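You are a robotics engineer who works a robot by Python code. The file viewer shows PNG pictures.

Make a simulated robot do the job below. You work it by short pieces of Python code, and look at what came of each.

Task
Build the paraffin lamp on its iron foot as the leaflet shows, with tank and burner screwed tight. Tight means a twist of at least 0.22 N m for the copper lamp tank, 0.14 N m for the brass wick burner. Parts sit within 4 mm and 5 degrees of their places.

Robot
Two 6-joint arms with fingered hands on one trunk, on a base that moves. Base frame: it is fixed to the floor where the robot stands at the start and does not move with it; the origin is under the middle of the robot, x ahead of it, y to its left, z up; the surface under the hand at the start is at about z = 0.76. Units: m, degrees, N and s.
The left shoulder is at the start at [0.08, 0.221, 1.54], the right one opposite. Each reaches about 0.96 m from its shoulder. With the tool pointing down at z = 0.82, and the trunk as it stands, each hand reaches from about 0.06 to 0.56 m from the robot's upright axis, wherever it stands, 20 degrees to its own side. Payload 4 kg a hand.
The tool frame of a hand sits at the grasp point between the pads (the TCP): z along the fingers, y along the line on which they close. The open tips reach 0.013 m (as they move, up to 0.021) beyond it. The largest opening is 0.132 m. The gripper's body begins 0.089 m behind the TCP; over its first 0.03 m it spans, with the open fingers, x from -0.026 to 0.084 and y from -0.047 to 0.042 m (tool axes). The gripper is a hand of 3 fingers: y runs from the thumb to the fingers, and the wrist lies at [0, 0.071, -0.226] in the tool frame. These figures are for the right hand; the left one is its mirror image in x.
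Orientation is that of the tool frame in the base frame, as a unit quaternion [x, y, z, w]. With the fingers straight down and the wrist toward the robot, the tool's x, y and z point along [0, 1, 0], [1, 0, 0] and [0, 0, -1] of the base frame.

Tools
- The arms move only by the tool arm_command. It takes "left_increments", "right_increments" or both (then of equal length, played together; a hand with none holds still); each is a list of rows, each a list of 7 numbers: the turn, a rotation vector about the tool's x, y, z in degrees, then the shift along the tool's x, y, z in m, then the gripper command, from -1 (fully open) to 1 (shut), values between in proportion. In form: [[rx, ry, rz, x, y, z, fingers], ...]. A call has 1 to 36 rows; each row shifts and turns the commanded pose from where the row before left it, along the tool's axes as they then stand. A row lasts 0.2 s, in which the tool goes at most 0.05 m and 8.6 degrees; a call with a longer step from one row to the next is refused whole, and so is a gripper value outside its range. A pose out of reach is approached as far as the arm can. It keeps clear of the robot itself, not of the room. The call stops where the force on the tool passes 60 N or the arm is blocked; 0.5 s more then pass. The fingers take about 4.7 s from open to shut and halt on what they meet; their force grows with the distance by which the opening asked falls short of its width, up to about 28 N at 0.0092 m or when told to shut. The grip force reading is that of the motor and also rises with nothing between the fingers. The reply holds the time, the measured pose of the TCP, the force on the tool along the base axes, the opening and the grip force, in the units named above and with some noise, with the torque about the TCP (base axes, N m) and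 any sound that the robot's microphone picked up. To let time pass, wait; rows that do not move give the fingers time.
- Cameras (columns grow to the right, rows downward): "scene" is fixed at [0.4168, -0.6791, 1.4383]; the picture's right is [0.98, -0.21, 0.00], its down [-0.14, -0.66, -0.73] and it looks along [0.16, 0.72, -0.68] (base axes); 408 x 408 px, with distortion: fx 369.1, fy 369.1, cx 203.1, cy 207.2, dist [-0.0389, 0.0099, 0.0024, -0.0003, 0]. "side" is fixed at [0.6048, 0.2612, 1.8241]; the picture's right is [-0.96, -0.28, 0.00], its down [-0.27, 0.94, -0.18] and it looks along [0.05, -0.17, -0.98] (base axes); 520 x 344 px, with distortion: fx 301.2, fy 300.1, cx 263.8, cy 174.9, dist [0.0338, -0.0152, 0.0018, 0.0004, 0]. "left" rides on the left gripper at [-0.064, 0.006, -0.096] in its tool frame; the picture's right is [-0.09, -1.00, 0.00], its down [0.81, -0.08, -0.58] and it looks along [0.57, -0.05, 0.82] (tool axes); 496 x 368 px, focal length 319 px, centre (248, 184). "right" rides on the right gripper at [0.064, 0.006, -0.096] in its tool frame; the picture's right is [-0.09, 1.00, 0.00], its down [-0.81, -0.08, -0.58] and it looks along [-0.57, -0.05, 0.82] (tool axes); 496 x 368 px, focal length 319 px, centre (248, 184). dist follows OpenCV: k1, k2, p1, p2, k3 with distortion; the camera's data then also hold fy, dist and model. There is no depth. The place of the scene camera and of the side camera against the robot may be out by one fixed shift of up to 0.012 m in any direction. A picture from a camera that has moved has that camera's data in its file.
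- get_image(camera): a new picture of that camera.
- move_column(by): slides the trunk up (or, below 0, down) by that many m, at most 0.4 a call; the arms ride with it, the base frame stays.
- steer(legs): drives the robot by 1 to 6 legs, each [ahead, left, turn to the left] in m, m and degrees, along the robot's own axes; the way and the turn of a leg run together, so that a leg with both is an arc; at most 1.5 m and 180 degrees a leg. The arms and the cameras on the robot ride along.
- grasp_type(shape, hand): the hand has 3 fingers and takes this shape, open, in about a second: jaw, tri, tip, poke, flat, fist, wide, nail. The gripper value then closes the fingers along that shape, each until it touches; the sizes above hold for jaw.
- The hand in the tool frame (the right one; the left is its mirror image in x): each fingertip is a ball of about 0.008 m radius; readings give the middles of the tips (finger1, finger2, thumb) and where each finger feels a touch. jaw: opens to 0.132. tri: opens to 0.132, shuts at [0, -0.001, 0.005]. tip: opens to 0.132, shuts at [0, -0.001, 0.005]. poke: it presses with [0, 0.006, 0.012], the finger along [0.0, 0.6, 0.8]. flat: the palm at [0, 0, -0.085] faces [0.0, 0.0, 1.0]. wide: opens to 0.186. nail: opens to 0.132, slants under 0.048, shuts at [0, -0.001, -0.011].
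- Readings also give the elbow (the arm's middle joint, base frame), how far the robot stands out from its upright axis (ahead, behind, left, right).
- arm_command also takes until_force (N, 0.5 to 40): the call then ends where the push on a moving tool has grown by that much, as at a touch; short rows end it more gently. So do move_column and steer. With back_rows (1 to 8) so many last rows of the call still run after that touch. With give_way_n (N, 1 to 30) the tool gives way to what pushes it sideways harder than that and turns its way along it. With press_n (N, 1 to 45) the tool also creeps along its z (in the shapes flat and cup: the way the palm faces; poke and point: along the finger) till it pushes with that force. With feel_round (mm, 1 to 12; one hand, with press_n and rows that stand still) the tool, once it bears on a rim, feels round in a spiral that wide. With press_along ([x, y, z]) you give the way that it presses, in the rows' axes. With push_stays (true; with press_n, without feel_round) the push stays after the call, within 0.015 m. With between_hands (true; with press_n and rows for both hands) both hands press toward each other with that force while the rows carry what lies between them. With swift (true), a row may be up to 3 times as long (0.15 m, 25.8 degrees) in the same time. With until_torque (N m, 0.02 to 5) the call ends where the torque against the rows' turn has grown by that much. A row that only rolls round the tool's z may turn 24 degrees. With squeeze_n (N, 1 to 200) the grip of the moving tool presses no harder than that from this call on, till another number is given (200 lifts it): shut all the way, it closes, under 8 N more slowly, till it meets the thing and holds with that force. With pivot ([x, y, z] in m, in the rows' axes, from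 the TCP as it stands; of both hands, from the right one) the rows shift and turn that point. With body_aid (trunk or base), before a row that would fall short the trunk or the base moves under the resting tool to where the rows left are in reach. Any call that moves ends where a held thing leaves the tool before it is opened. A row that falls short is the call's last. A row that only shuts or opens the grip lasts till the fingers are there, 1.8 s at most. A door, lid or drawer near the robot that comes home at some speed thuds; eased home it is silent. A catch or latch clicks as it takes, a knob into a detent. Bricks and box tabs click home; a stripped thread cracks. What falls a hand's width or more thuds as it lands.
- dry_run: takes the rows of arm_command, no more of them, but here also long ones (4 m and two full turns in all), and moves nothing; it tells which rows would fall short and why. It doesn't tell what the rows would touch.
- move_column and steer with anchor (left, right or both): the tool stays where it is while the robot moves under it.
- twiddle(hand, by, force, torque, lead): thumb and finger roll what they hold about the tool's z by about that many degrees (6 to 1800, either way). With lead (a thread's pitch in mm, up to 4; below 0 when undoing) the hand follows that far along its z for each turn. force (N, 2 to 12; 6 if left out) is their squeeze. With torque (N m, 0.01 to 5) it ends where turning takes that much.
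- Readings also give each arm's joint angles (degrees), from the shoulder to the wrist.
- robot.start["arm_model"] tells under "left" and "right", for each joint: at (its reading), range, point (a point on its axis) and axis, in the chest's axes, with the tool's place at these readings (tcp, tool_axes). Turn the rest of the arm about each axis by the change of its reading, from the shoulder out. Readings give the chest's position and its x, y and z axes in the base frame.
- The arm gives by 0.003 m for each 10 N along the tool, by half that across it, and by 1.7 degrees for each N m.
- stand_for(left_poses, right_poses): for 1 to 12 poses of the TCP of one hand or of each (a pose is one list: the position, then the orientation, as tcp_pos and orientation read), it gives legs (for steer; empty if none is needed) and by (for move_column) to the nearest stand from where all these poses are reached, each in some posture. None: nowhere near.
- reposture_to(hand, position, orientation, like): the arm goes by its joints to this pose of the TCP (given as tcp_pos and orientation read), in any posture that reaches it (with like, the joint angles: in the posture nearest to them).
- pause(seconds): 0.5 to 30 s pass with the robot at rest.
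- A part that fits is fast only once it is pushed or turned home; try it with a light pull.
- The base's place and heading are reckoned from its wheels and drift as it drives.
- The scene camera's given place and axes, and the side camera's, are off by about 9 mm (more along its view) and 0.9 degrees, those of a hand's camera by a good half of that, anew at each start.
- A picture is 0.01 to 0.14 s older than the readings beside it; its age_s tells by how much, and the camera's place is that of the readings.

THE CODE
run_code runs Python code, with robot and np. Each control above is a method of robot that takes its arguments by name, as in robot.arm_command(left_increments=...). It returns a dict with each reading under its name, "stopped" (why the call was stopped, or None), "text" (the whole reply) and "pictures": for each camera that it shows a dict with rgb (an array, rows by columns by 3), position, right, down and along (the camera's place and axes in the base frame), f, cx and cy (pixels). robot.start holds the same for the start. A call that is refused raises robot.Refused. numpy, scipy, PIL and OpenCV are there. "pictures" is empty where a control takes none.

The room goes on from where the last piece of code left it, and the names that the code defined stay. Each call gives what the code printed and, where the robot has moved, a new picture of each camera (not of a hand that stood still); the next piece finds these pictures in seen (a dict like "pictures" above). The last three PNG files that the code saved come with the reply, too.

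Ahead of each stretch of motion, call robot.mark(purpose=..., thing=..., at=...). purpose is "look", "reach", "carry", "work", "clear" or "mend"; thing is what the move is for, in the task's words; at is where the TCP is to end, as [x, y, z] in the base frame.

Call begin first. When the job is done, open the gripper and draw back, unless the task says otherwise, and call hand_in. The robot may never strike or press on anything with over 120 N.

Request:
begin()

```text
The code runs in /workdir/runs/start0.
clock: 0.0
left_tcp_pos: [0.7281, 0.2207, 1.0117]
left_orientation: [0.686, 0.685, 0.174, 0.175]
left_ft_force: [0.2, -0.5, 0.1]
left_moment: [0.0, -0.03, 0.01]
left_width: 0.1319
left_grip_force: 0.2
left_shape: jaw
left_fingertips: [[-0.0119, 0.0739, 0.0051], [0.012, 0.0739, 0.0048], [-0.0005, -0.0742, 0.0043]]
left_joint angles: [0.0, 36.6, 0.0, 56.3, 0.0, -104.1, -0.1]
left_elbow: [0.3347, 0.2228, 1.2636]
right_tcp_pos: [0.6348, -0.1499, 0.9715]
right_orientation: [0.707, 0.707, -0.001, -0.001]
right_ft_force: [0.5, -0.7, -0.3]
right_moment: [0.04, -0.01, -0.02]
right_width: 0.1315
right_grip_force: 0.0
right_shape: jaw
right_fingertips: [[0.0123, 0.0746, 0.0045], [-0.0119, 0.0744, 0.0053], [0.0003, -0.075, 0.0041]]
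right_joint angles: [-6.5, 47.8, 0.0, 28.1, 4.6, -115.5, 7.0]
right_elbow: [0.3807, -0.1859, 1.3165]
trunk travel left (down, up): [-0.793, 0.047]
robot x, y, heading: [0.0014, -0.0019, 0.3]
stands out: [0.807, 0.29, 0.293, 0.3]
chest position: [0.006, 0.0001, 1.5446]
chest axes: [[1.0, 0.0, -0.0038], [0.0, 1.0, -0.0002], [0.0038, 0.0002, 1.0]]
at 0 s; pictures: scene, right, left, side
```

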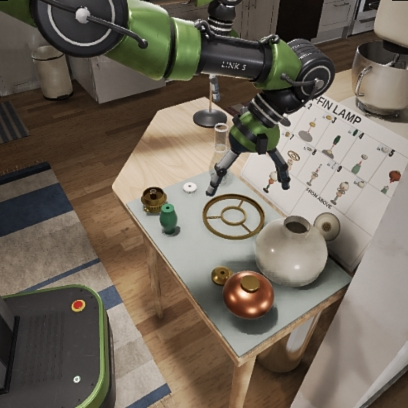

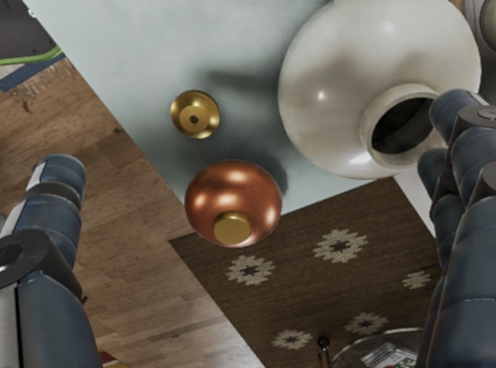

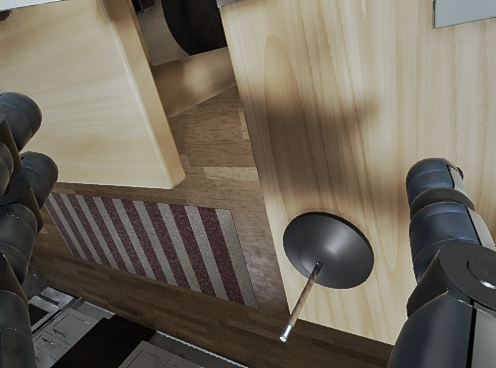

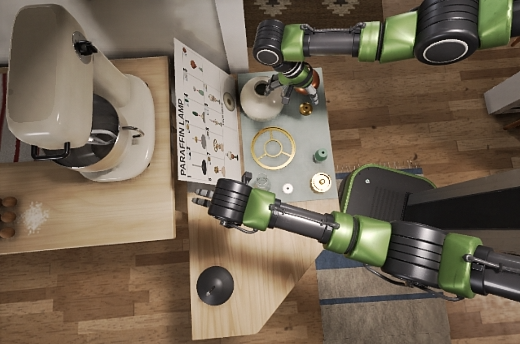

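```python
from PIL import Image
import cv2, os
print(os.getcwd())
print(robot.start.keys())
for k,p in robot.start['pictures'].items():
    print(k,{a:(b if a!='rgb' else b.shape) for a,b in p.items()})
print(robot.start['arm_model'])
def crop(p,box,s,name):
    im=Image.fromarray(p['rgb'] if isinstance(p,dict) else p).crop(box)
    im=im.resize((int(im.width*s),int(im.height*s)),Image.LANCZOS); im.save(name)
P=robot.start['pictures']
crop(P['scene'],(230,80,408,280),6,'a.png')
crop(P['scene'],(110,70,360,350),4,'b.png')
crop(P['side'],(160,30,350,220),6,'c.png')
```

```text
/workdir/runs/start0
dict_keys(['stopped', 'text', 'clock', 'left_tcp_pos', 'left_orientation', 'left_ft_force', 'left_moment', 'left_width', 'left_grip_force', 'left_shape', 'left_fingertips', 'left_joint angles', 'left_elbow', 'right_tcp_pos', 'right_orientation', 'right_ft_force', 'right_moment', 'right_width', 'right_grip_force', 'right_shape', 'right_fingertips', 'right_joint angles', 'right_elbow', 'trunk travel left (down, up)', 'robot x, y, heading', 'stands out', 'chest position', 'chest axes', 'pictures', 'arm_model'])
scene {'position': array([ 0.4168, -0.6791,  1.4383]), 'right': array([ 0.9771, -0.2126,  0.    ]), 'down': array([-0.1443, -0.6631, -0.7345]), 'along': array([ 0.1562,  0.7177, -0.6786]), 'f': 369.1, 'cx': 203.1, 'cy': 207.2, 'fy': 369.1, 'dist': array([-0.0389,  0.0099,  0.0024, -0.0003,  0.    ]), 'model': 'radial', 'age_s': 0.094, 'rgb': (408, 408, 3)}
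right {'position': array([ 0.6415, -0.0857,  1.0679]), 'right': array([ 0.9958, -0.0911, -0.0015]), 'down': array([-0.0737, -0.8149,  0.5749]), 'along': array([-0.0536, -0.5724, -0.8182]), 'f': 318.6, 'cx': 248.0, 'cy': 184.0, 'age_s': 0.046, 'rgb': (368, 496, 3)}
left {'position': array([0.687 , 0.1581, 1.0988]), 'right': array([-0.8745, -0.0905, -0.4766]), 'down': array([-0.3404,  0.8145,  0.4699]), 'along': array([ 0.3456,  0.5731, -0.7431]), 'f': 318.6, 'cx': 248.0, 'cy': 184.0, 'age_s': 0.038, 'rgb': (368, 496, 3)}
side {'position': array([0.6048, 0.2612, 1.8241]), 'right': array([-0.9602, -0.2792,  0.    ]), 'down': array([-0.2747,  0.9448, -0.1788]), 'along': array([ 0.0499, -0.1717, -0.9839]), 'f': 301.2, 'cx': 263.8, 'cy': 174.9, 'fy': 300.1, 'dist': array([ 0.0338, -0.0152,  0.0018,  0.0004,  0.    ]), 'model': 'radial', 'age_s': 0.076, 'rgb': (344, 520, 3)}
{'left': {'at': [-0.01, 36.63, 0.0, 56.28, -0.02, -104.1, -0.07], 'range': [[-107.0, 107.0], [-66.0, 124.0], [0.0, 0.0], [2.0, 147.0], [-164.0, 164.0], [-115.0, 115.0], [-172.0, 172.0]], 'point': [[0.0738, 0.2205, 0.1001], [0.0742, 0.2205, -0.0035], [0.1417, 0.2205, -0.0936], [0.3294, 0.2205, -0.2809], [0.4408, 0.2205, -0.3128], [0.673, 0.2205, -0.3002], [0.6597, 0.2205, -0.3689]], 'axis': [[-0.0038, -0.0002, 1.0], [-0.0001, -1.0, -0.0002], [0.0, 0.0, 0.0], [-0.0001, -1.0, -0.0002], [-0.9985, 0.0002, -0.0544], [-0.0001, -1.0, -0.0006], [0.1905, -0.0006, 0.9817]], 'slides': [False, False, False, False, False, False, False], 'tcp': [0.7206, 0.2205, -0.5317], 'tool_axes': [[0.0013, 1.0, 0.0004], [0.8745, -0.0013, 0.4851], [0.4851, -0.0003, -0.8745]]}, 'right': {'at': [-6.5, 47.81, 0.0, 28.09, 4.61, -115.5, 6.99], 'range': [[-107.0, 107.0], [-66.0, 124.0], [0.0, 0.0], [2.0, 147.0], [-164.0, 164.0], [-115.0, 115.0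], [-172.0, 172.0]], 'point': [[0.0738, -0.2212, 0.1], [0.0742, -0.2212, -0.0036], [0.1573, -0.2117, -0.0789], [0.3764, -0.1867, -0.2262], [0.4729, -0.1758, -0.2893], [0.6972, -0.1502, -0.3452], [0.6526, -0.1502, -0.3991]], 'axis': [[0.0038, 0.0002, -1.0], [0.1133, -0.9936, 0.0002], [0.0, 0.0, 0.0], [0.1133, -0.9936, 0.0002], [0.9645, 0.1099, -0.2401], [0.0937, -0.9925, -0.0779], [-0.638, 0.0002, -0.77]], 'slides': [False, False, False, False, False, False, False], 'tcp': [0.6279, -0.1501, -0.5712], 'tool_axes': [[0.0, 1.0, 0.0002], [1.0, 0.0, 0.0062], [0.0062, 0.0002, -1.0]]}}
at 0 s; pictures: a.png, b.png, c.png
```

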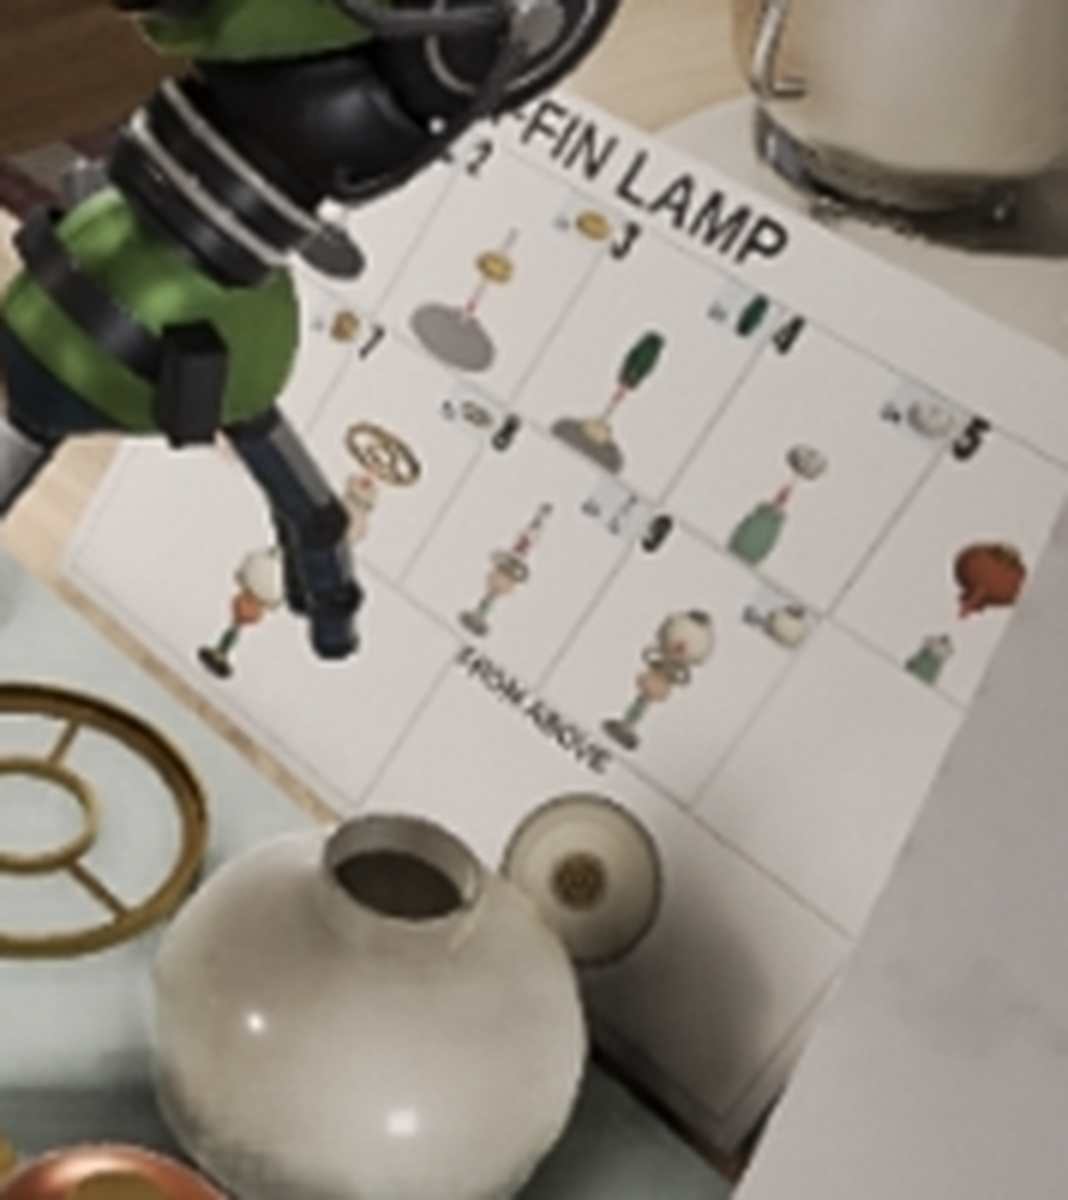

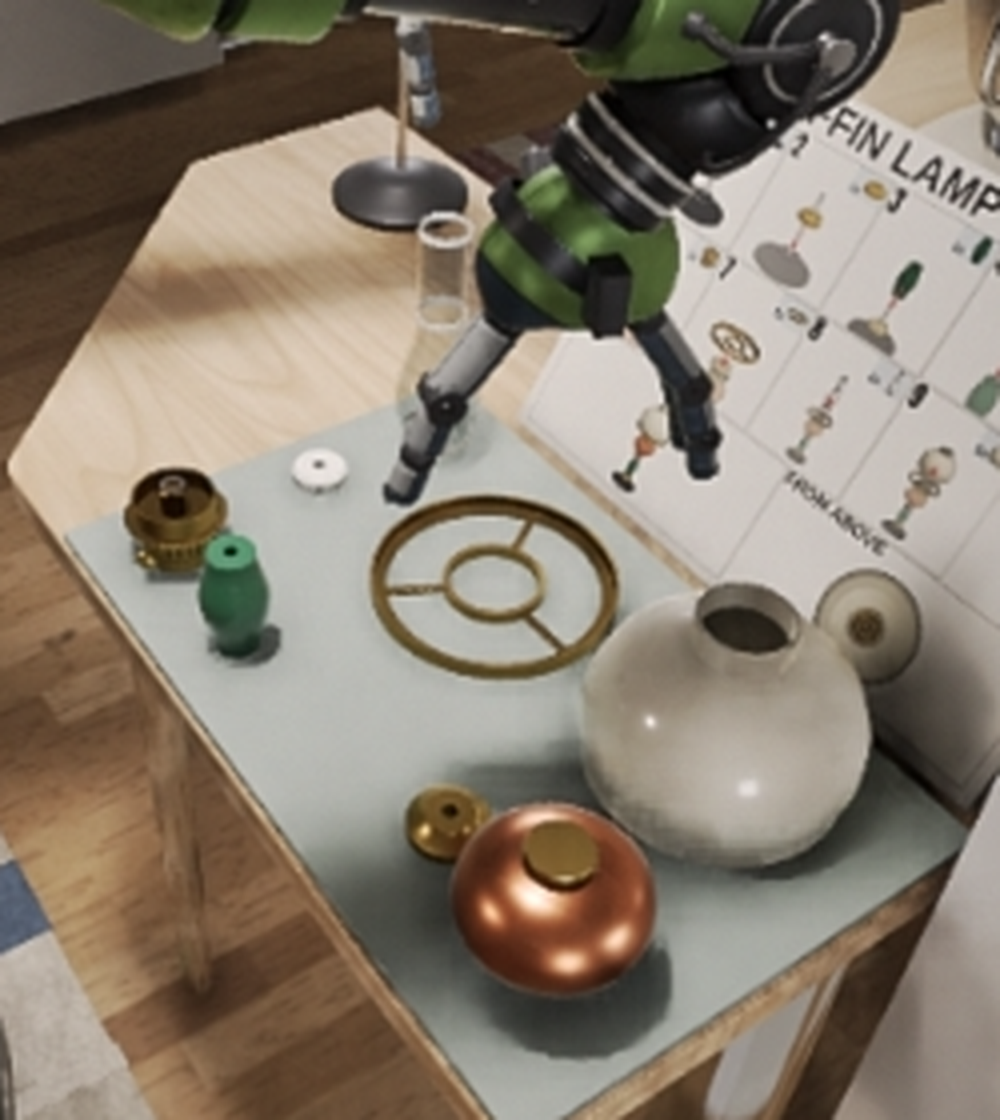

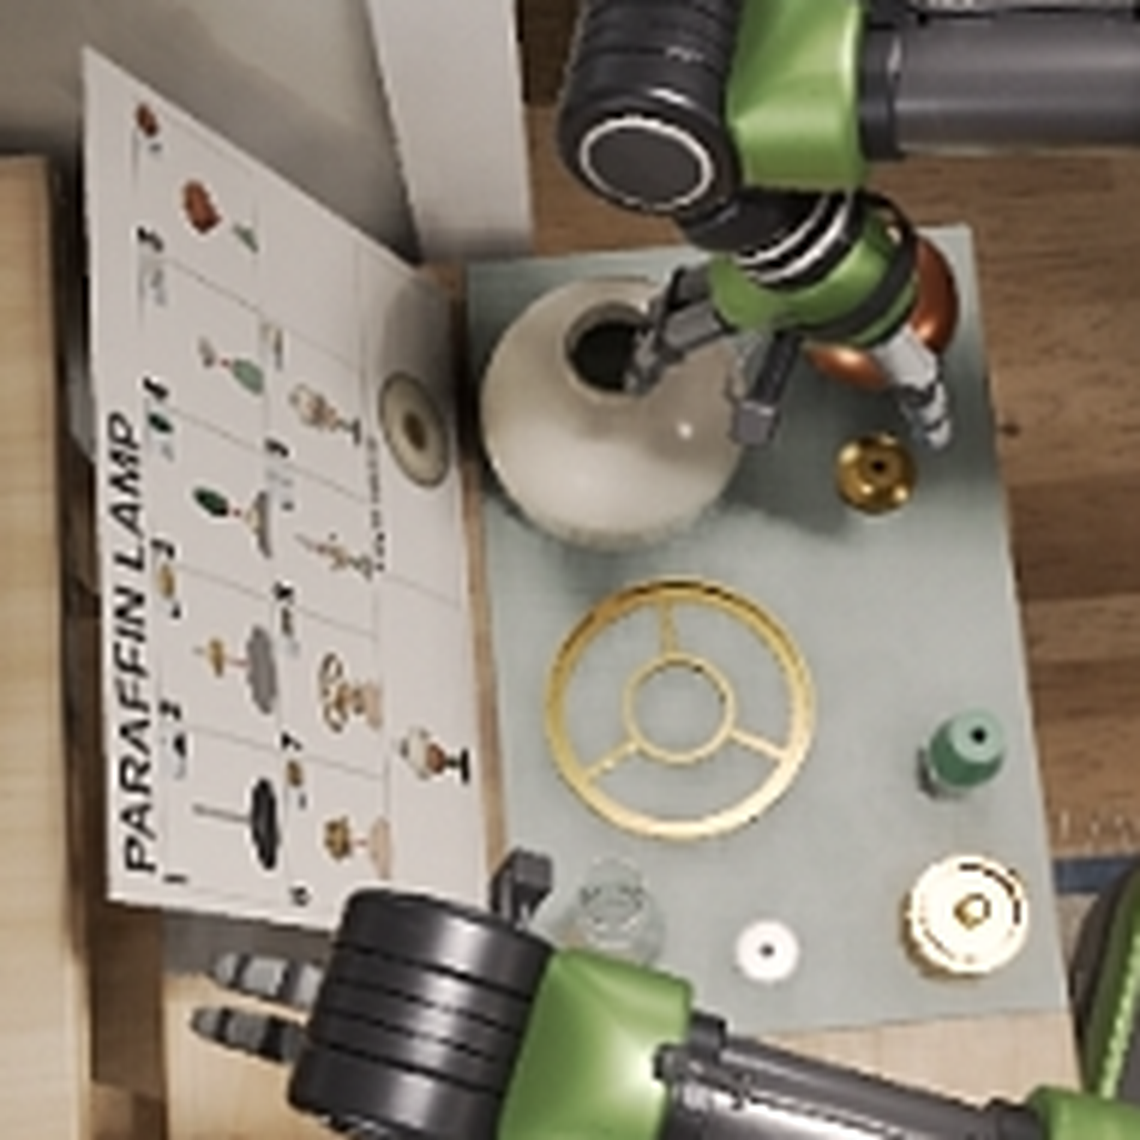

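```python
import time
from scipy.spatial.transform import Rotation as Rot
from scipy.optimize import least_squares
r=robot.get_image(camera='scene'); print(r.keys(), r['text'][:300])
def pic(cam,n=1):
    acc=None
    for i in range(n):
        r=robot.get_image(camera=cam)
        p=r['pictures'][cam] if 'pictures' in r else r
        acc=p['rgb'].astype(float) if acc is None else acc+p['rgb']
    q=dict(p); q['rgb']=np.clip(acc/n+.5,0,255).astype(np.uint8); return q
t=time.time()
S0={c:pic(c,8) for c in ['scene','side','left','right']}
print(time.time()-t)
def KD(p):
    K=np.array([[p['f'],0,p['cx']],[0,p.get('fy',p['f']),p['cy']],[0,0,1.]])
    return K,np.array(p.get('dist',np.zeros(5)),float)
def Rc(p): return np.array([p['right'],p['down'],p['along']])
def ray(p,u,v):
    K,D=KD(p); x=cv2.undistortPoints(np.array([[[u,v]]],float),K,D)[0,0]
    d=Rc(p).T@np.array([x[0],x[1],1]); return np.array(p['position']),d/np.linalg.norm(d)
def onz(p,u,v,z):
    o,d=ray(p,u,v); return o+d*(z-o[2])/d[2]
def proj(p,X):
    X=np.atleast_2d(np.array(X,float)); K,D=KD(p)
    c=(X-p['position'])@Rc(p).T
    return cv2.projectPoints(c,np.zeros(3),np.zeros(3),K,D)[0][:,0]
def tri(*obs):
    A=np.zeros((3,3));b=np.zeros(3);rs=[]
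    for p,u,v in obs:
        o,d=ray(p,u,v);M=np.eye(3)-np.outer(d,d);A+=M;b+=M@o;rs.append((o,M))
    X=np.linalg.solve(A,b); return X,[round(float(np.linalg.norm(M@(X-o))),4) for o,M in rs]
np.set_printoptions(precision=4,suppress=True)
crop(S0['scene'],(0,0,408,408),3,'a.png')
crop(S0['side'],(130,0,400,344),4,'b.png')
crop(S0['left'],(250,180,410,368),6,'c.png')
```

```text
dict_keys(['stopped', 'text', 'taken', 'pictures']) taken
6.095402956008911
at 0 s; pictures: a.png, b.png, c.png
```

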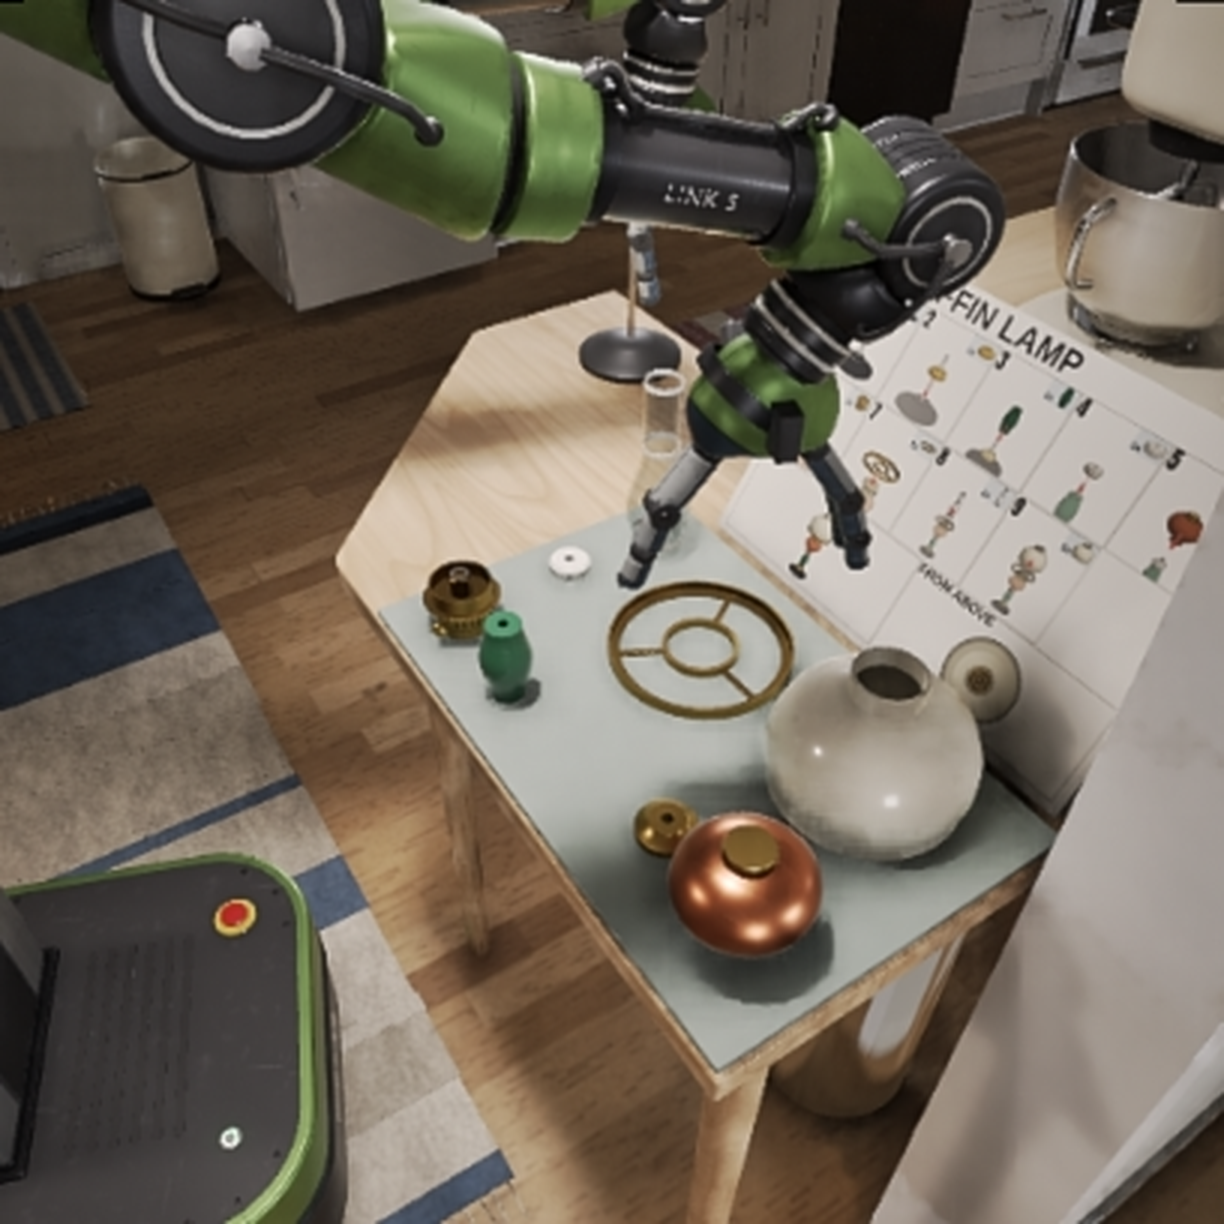

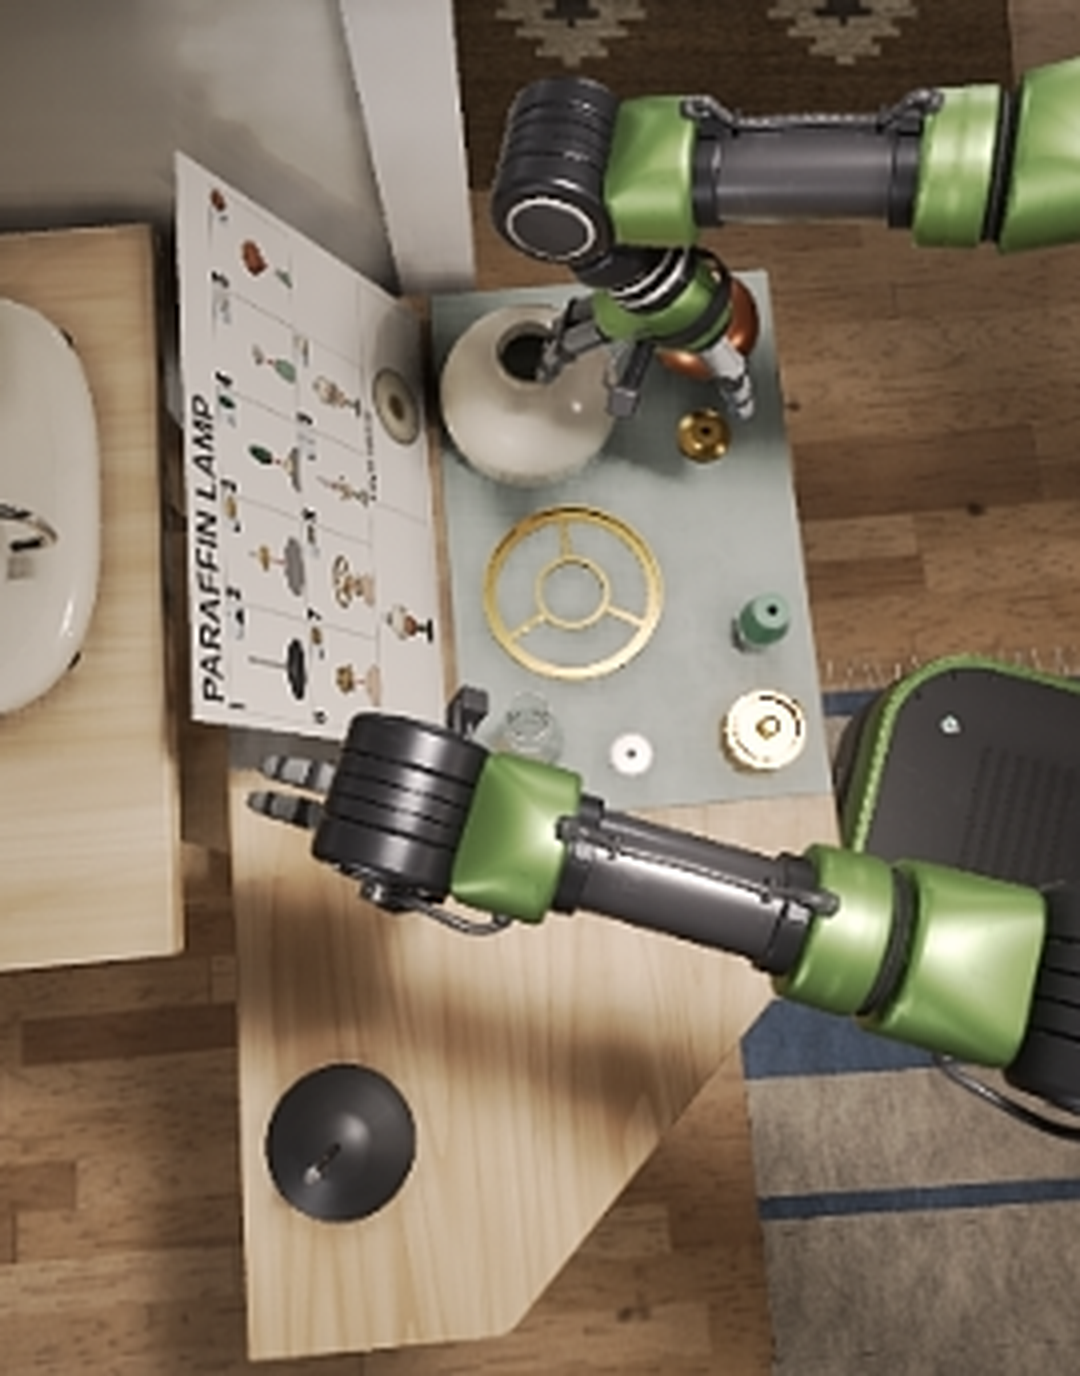

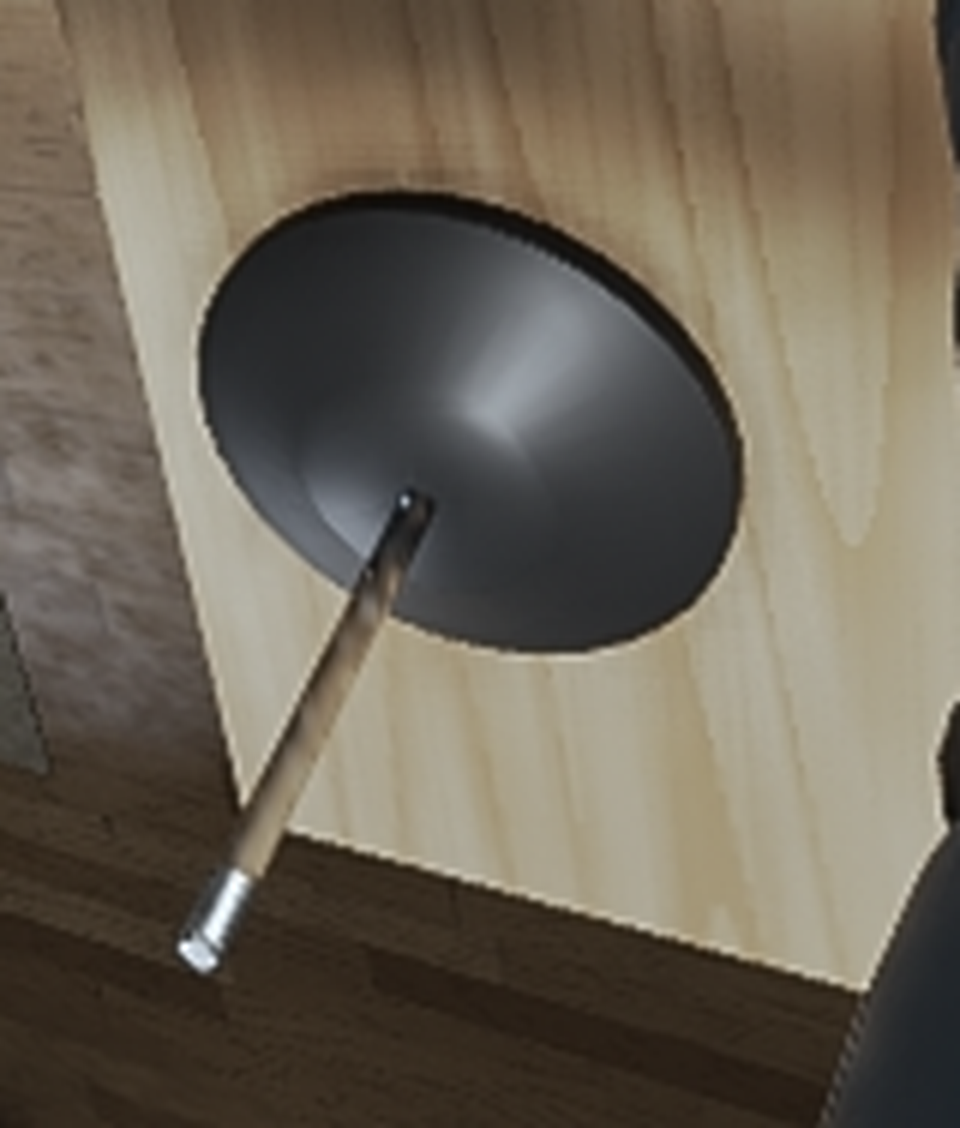

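```python
sc,sd,cl,cr=S0['scene'],S0['side'],S0['left'],S0['right']
def A(x,y): return (sc,x/3,y/3)
def B(x,y): return (sd,130+x/4,y/4)
def C(x,y): return (cl,250+x/6,180+y/6)
pts={'cup hole':(A(667,818),B(706,430),(cr,193.5,119.5)),
'stem hole':(A(503,623),B(771,610)),
'white hole':(A(569,559),B(631,753)),
'burner top':(A(459,572),B(768,726)),
'ring c':(A(701,647),B(573,592)),
'shade top':(A(891,672),B(528,345),(cr,408,126)),
'tank top':(A(751,848),(cr,231,229)),
'chim top':(A(664,381),B(527,712)),
'rod base':(A(631,335),B(336,1148),C(412,505)),
'rod top':(B(313,1174),C(198,955)),
'mat c1':(A(719,1068),B(766,270),(cr,168,240)),
'mat c2':(A(380,609),B(833,790)),
'mat c3':(A(1058,830),B(432,296)),
'table c':(A(614,291),B(250,1359)),
'table c2':(A(473,332),B(505,1333)),
'leaf bl':(A(722,524),),
'leaf br':(A(1058,815),B(420,315)),
}
for k,o in pts.items():
    if len(o)>1: print(k,*tri(*o), tri(*o[:2])[0])
    else: print(k,onz(*o[0],0.76))
crop(sc,(130,170,210,250),14,'a.png')
crop(cr,(140,60,320,260),6,'b.png')
crop(sc,(195,110,255,200),12,'c.png')
```

```text
cup hole [ 0.5732 -0.2042  0.7825] [0.0096, 0.005, 0.0046] [ 0.5709 -0.2036  0.7837]
stem hole [ 0.4787 -0.0372  0.845 ] [0.0078, 0.0078] [ 0.4787 -0.0372  0.845 ]
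white hole [0.5567 0.1032 0.7838] [0.0077, 0.0077] [0.5567 0.1032 0.7838]
burner top [0.4535 0.0551 0.8258] [0.0085, 0.0085] [0.4535 0.0551 0.8258]
ring c [ 0.6468 -0.025   0.7734] [0.0064, 0.0064] [ 0.6468 -0.025   0.7734]
shade top [ 0.7356 -0.185   0.8821] [0.0069, 0.0098, 0.0044] [ 0.7349 -0.1878  0.8857]
tank top [ 0.6014 -0.2861  0.8493] [0.0057, 0.0057] [ 0.6014 -0.2861  0.8493]
chim top [0.6456 0.121  0.951 ] [0.0068, 0.0068] [0.6456 0.121  0.951 ]
rod base [0.7068 0.4817 0.7939] [0.0112, 0.0019, 0.0095] [0.7021 0.4816 0.7991]
rod top [0.7111 0.478  0.9096] [0.0038, 0.0038] [0.7111 0.478  0.9096]
mat c1 [ 0.5426 -0.3776  0.775 ] [0.0121, 0.0221, 0.0315] [ 0.558  -0.3844  0.7642]
mat c2 [0.3792 0.0828 0.7728] [0.0069, 0.0069] [0.3792 0.0828 0.7728]
mat c3 [ 0.8548 -0.2662  0.77  ] [0.006, 0.006] [ 0.8548 -0.2662  0.77  ]
table c [0.7211 0.6589 0.7687] [0.0065, 0.0065] [0.7211 0.6589 0.7687]
table c2 [0.5272 0.5846 0.7685] [0.0095, 0.0095] [0.5272 0.5846 0.7685]
leaf bl [0.7136 0.1548 0.76  ]
leaf br [ 0.8638 -0.249   0.7631] [0.0037, 0.0037] [ 0.8638 -0.249   0.7631]
at 0 s; pictures: a.png, b.png, c.png
```

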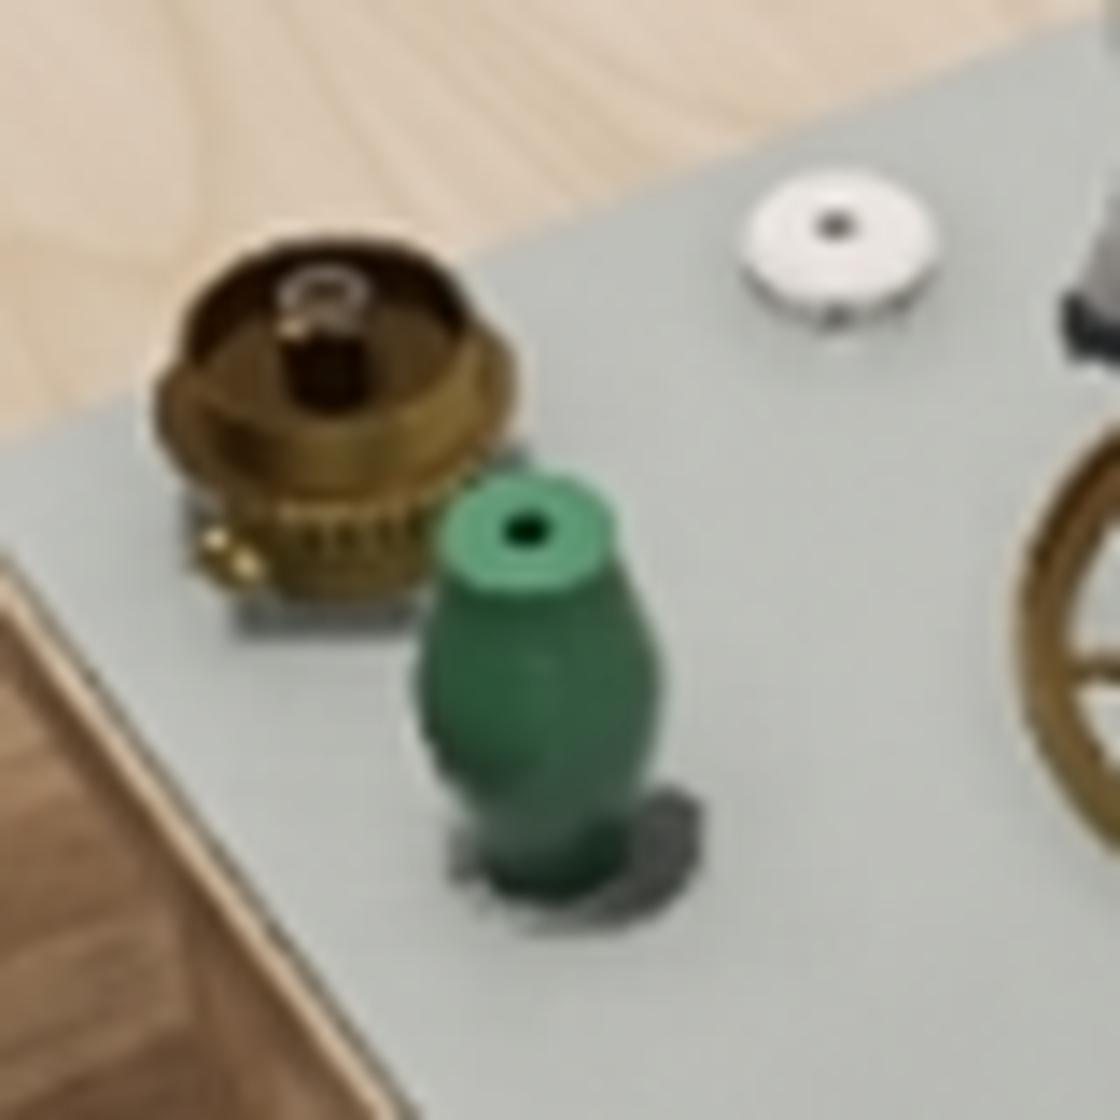

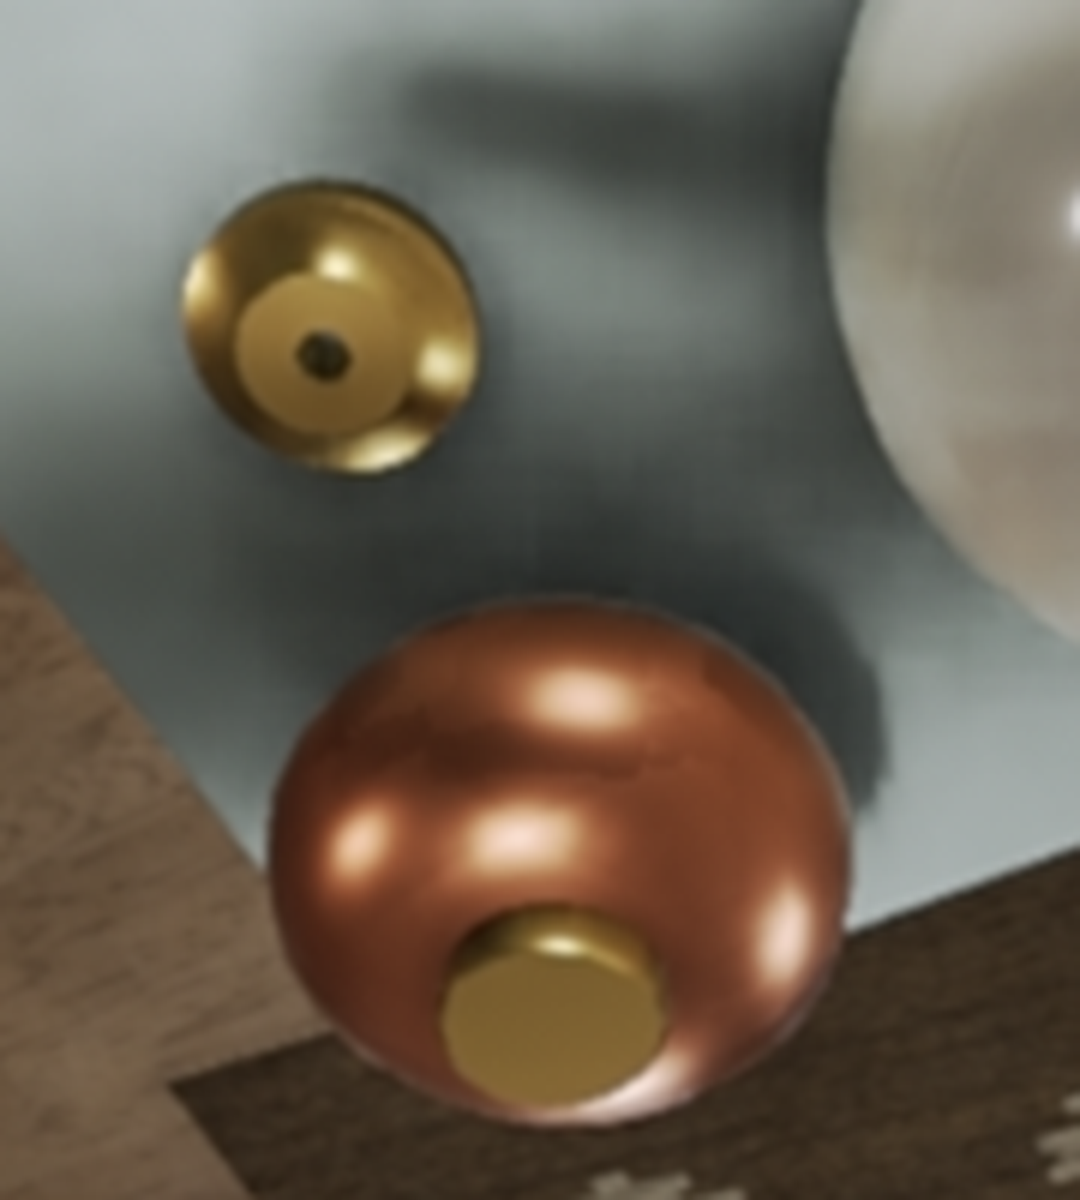

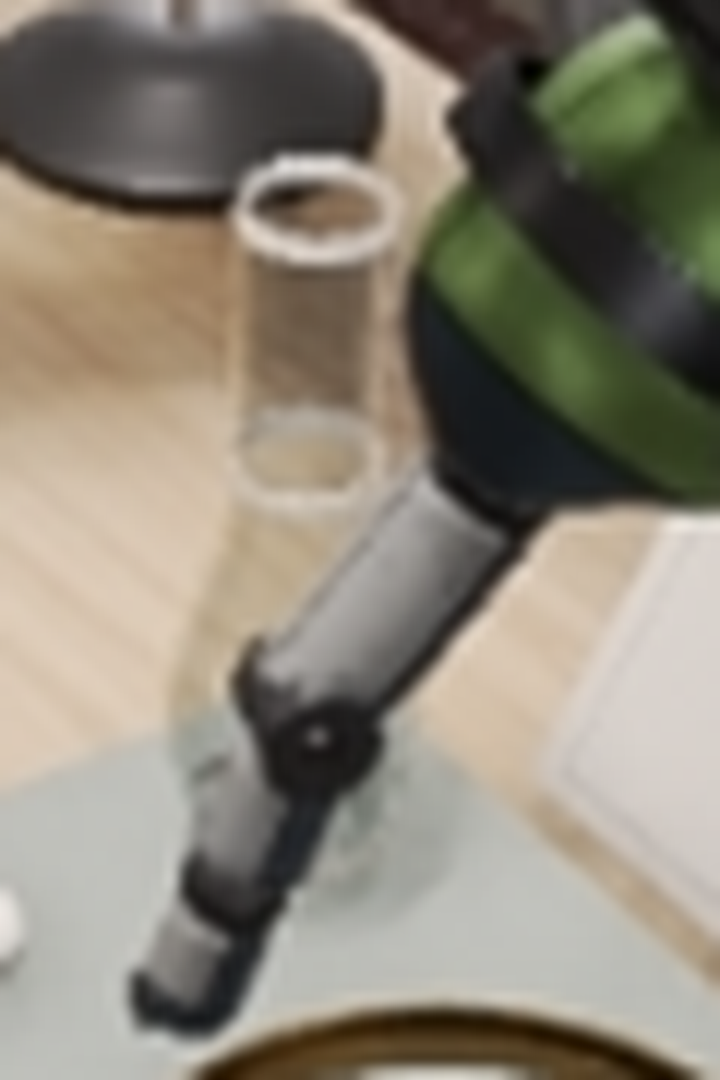

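```python
# plane of the leaflet from digits seen in both
dig={'2':(A(929,318),B(234,596)),'3':(A(1002,360),B(229,487)),'4':(A(1084,407),B(224,380)),'5':(A(1175,459),B(222,280)),'7':(A(877,410),B(314,613)),'8':(A(943,455),B(309,514)),'9':(A(1018,506),B(304,418))}
X={k:tri(*v)[0] for k,v in dig.items()}
for k in X: print(k,X[k])
Xa=np.array(list(X.values())); c=Xa.mean(0); n=np.linalg.svd(Xa-c)[2][2]
ex=X['5']-X['2']; ex/=np.linalg.norm(ex); ey=np.cross(n,ex); ey*=-np.sign(ey[2]); print(n,ex,ey)
def rect(p,name,s=2800):
    us,vs=np.meshgrid(np.arange(-0.12,0.38,1/s),np.arange(-0.06,0.32,1/s))
    W=X['2']+us[...,None]*ex+vs[...,None]*ey
    uv=proj(p,W.reshape(-1,3)).reshape(*us.shape,2).astype(np.float32)-0.5
    Image.fromarray(cv2.remap(p['rgb'],uv[...,0],uv[...,1],cv2.INTER_LANCZOS4)).save(name)
rect(sc,'a.png');rect(sd,'b.png')
for nm,o in {'TL':B(193,719),'TR':B(176,150)}.items():
    oo,d=ray(*o); print(nm,oo+d*((c-oo)@n)/(d@n))
```

```text
2 [0.8696 0.1053 0.9946]
3 [0.8992 0.0291 0.9934]
4 [ 0.929  -0.0479  0.9929]
5 [ 0.9573 -0.1237  0.9919]
7 [0.8289 0.0872 0.9198]
8 [0.8574 0.0121 0.9187]
9 [ 0.8869 -0.0635  0.9167]
[-0.8007 -0.3141  0.5101] [ 0.3575 -0.9339 -0.0107] [-0.4798 -0.1738 -0.86  ]
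TL [0.8587 0.1992 1.0352]
TR [ 1.0097 -0.1964  1.0287]
at 0 s; pictures: a.png, b.png
```

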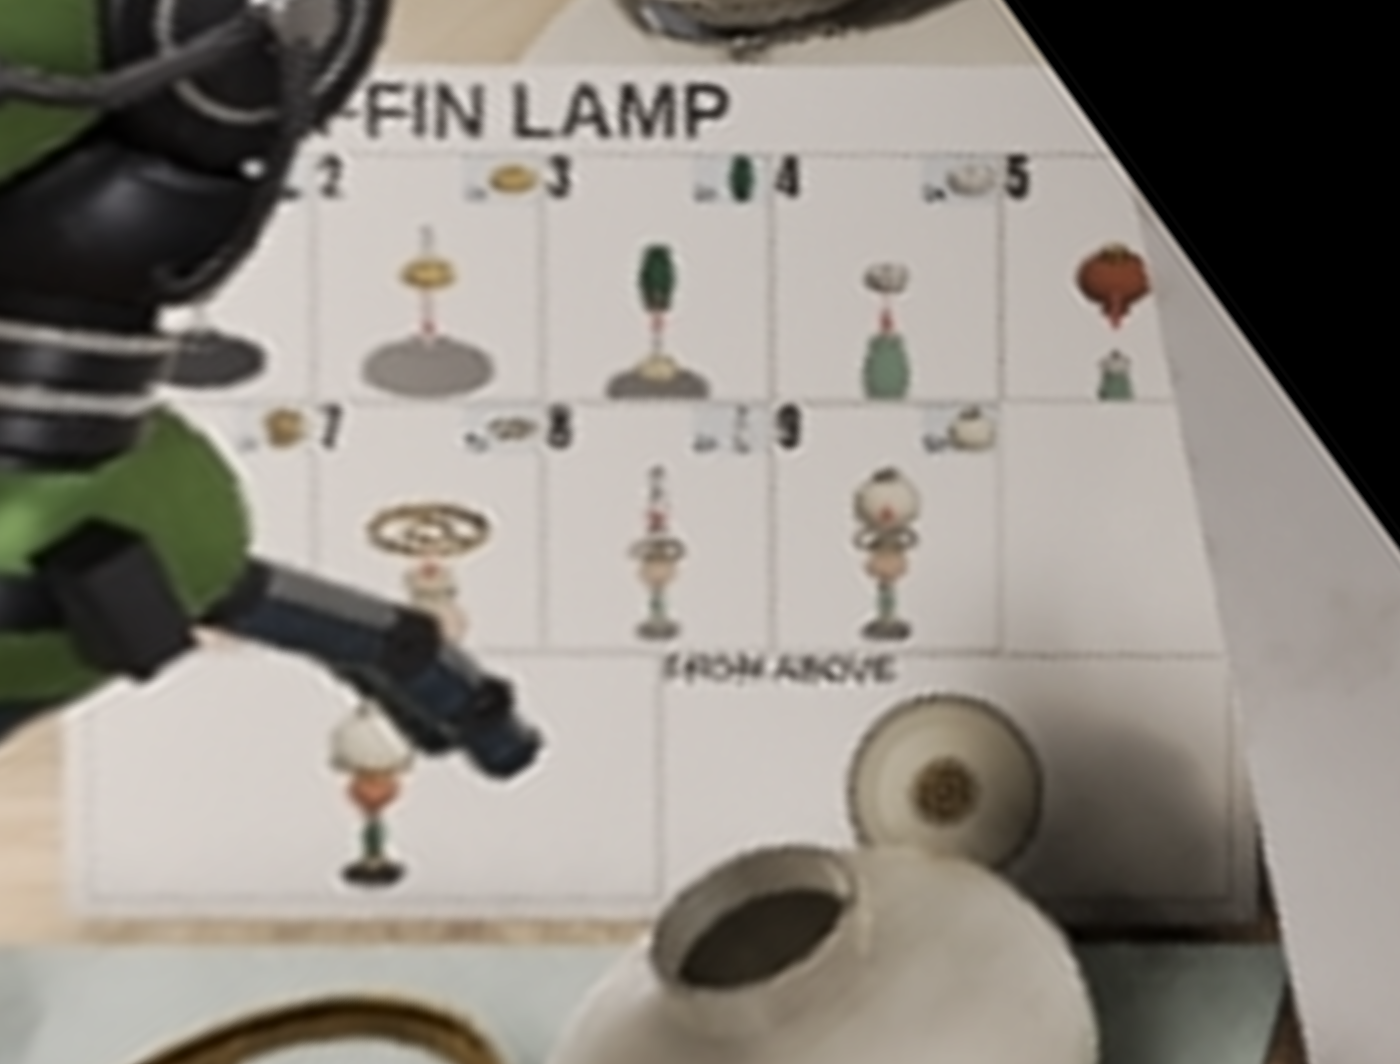

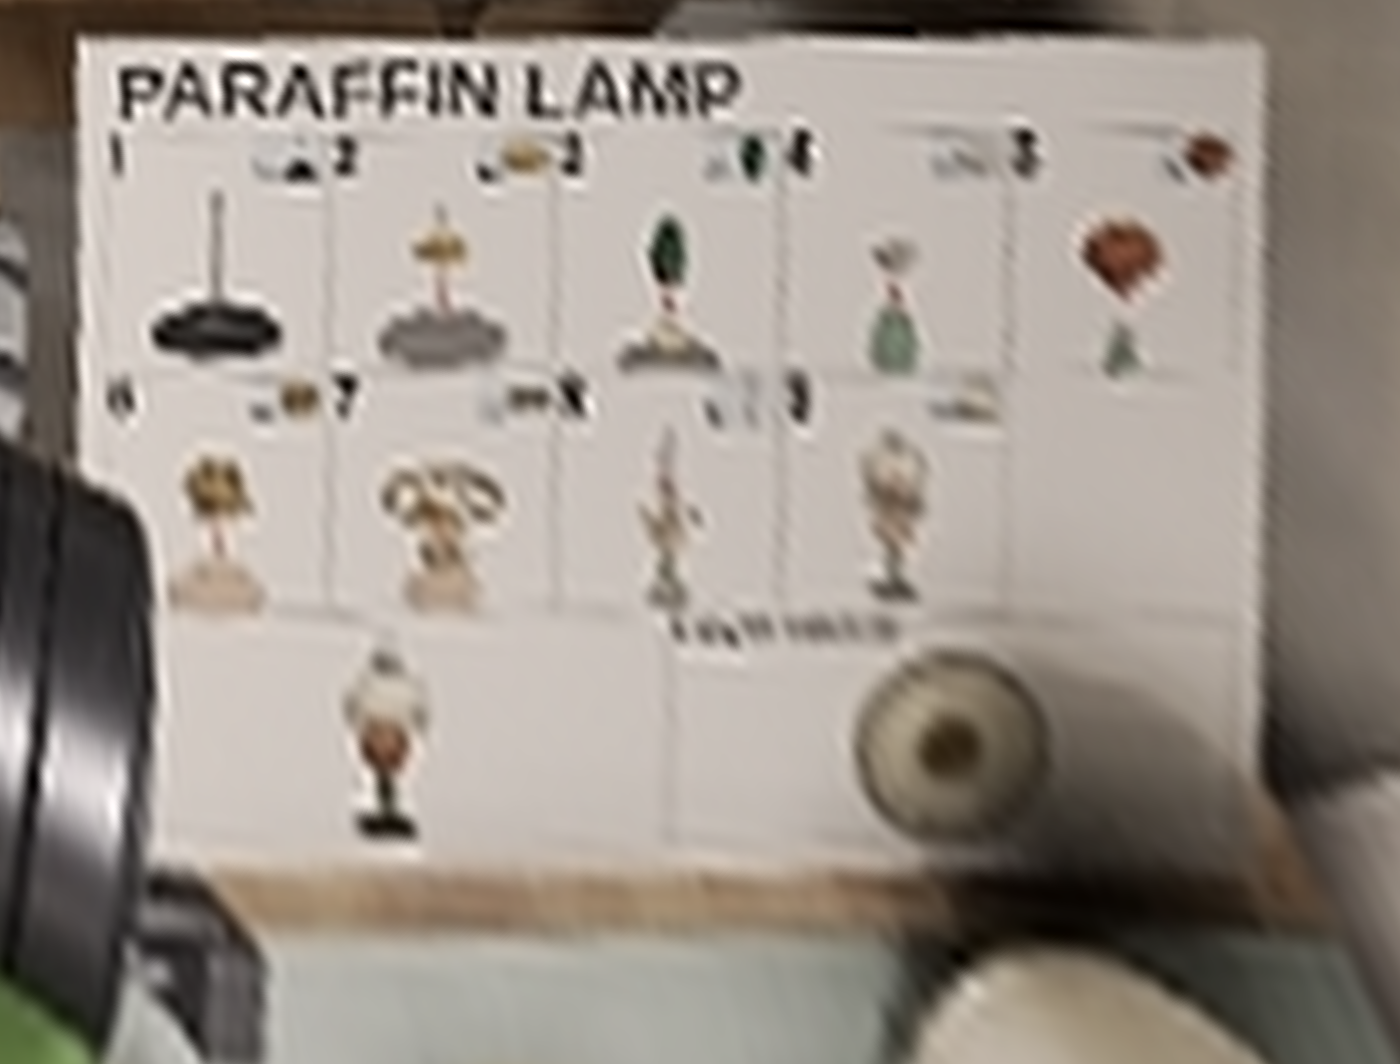

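```python
AM=robot.start['arm_model']
def fk(hand,q,allp=False):
    m=AM[hand]; R=np.eye(3); t=np.zeros(3); ps=[]
    for i in range(7):
        a=np.array(m['axis'][i]); p=np.array(m['point'][i]); ps.append(R@p+t)
        if np.linalg.norm(a)<.5: continue
        Ri=Rot.from_rotvec(a/np.linalg.norm(a)*np.radians(q[i]-m['at'][i])).as_matrix()
        t=R@(p-Ri@p)+t; R=R@Ri
    P=R@np.array(m['tcp'])+t; T=R@np.array(m['tool_axes']).T
    return (P,T,ps) if allp else (P,T)
def down(yaw): return Rot.from_euler('z',yaw,degrees=True).as_matrix()@np.array([[0,1,0],[1,0,0],[0,0,-1.]])
IDX=[0,1,3,4,5,6]
def ik(hand,P,T,stand,q0=None):
    # stand: x,y,heading,chest z
    Rb=Rot.from_euler('z',stand[2],degrees=True).as_matrix(); c=np.array([stand[0],stand[1],stand[3]])+Rb@[0.005,0,0]
    Pc=Rb.T@(np.array(P)-c); Tc=Rb.T@T
    rg=np.array(AM[hand]['range'])[IDX]
    q0=np.array(AM[hand]['at'] if q0 is None else q0,float)
    def f(x):
        q=np.zeros(7);q[IDX]=x; p,t=fk(hand,q)
        return np.r_[(p-Pc)*5,Rot.from_matrix(t@Tc.T).as_rotvec()]
    s=least_squares(f,np.clip(q0[IDX],rg[:,0]+.01,rg[:,1]-.01),bounds=(rg[:,0],rg[:,1]),max_nfev=40)
    q=np.zeros(7);q[IDX]=s.x; return q,np.linalg.norm(s.fun)
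print('leg',onz(*A(478,950),0), 'base corner',onz(*A(290,880),0.3),tri(A(231,1138),B(950,724)))
print('base front',onz(*B(845,850),0.3),onz(*A(330,1150),0.3),onz(*A(345,1150),0.1),onz(*A(200,855),0.3))
print('table corner',onz(*A(336,558),.76),onz(*A(717,1085),.76))
for yaw in [0,30,60,90,120,150,-30,-60,-90,-120,-150]:
    q0=np.array(AM['right']['at']);q0[6]+=-yaw*.8
    a=ik('right',[.573,-.204,.78],down(yaw),(0,0,0,1.545),q0)
    q0[6]*=-1
    b=ik('right',[.573,-.204,.78],down(yaw),(0,0,0,1.545),q0)
    a=a if a[1]<b[1] else b
    print(yaw,a[0].round(0),round(a[1],3))
```

```text
leg [0.4124 0.1966 0.    ] base corner [0.2021 0.1563 0.3   ] (array([ 0.1432, -0.1314,  0.264 ]), [0.0112, 0.0112])
base front [0.2558 0.0713 0.3   ] [ 0.2385 -0.179   0.3   ] [ 0.2246 -0.0948  0.1   ] [0.0927 0.2169 0.3   ]
table corner [0.3344 0.183  0.76  ] [ 0.5481 -0.3917  0.76  ]
0 [ -2.  39.   0.  12.   1. -84.   1.] 0.202
30 [ -5.  39.   0.  12. -16. -81. -18.] 0.185
60 [ -8.  38.   0.  12. -31. -75. -37.] 0.131
90 [-10.  37.   0.  12. -44. -64. -54.] 0.049
120 [-10.  25.   0.  33. -49. -54. -82.] 0.0
150 [  -7.   17.    0.   46.  -41.  -36. -115.] 0.0
-30 [  2.  39.   0.  12.  18. -81.  21.] 0.179
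-60 [  4.  38.   0.  12.  33. -73.  39.] 0.121
-90 [  6.  37.   0.  12.  46. -62.  57.] 0.036
-120 [  6.  24.   0.  35.  48. -52.  86.] 0.0
-150 [  2.  17.   0.  47.  38. -34. 121.] 0.0
at 0 s; pictures: none, as the robot has not moved
```

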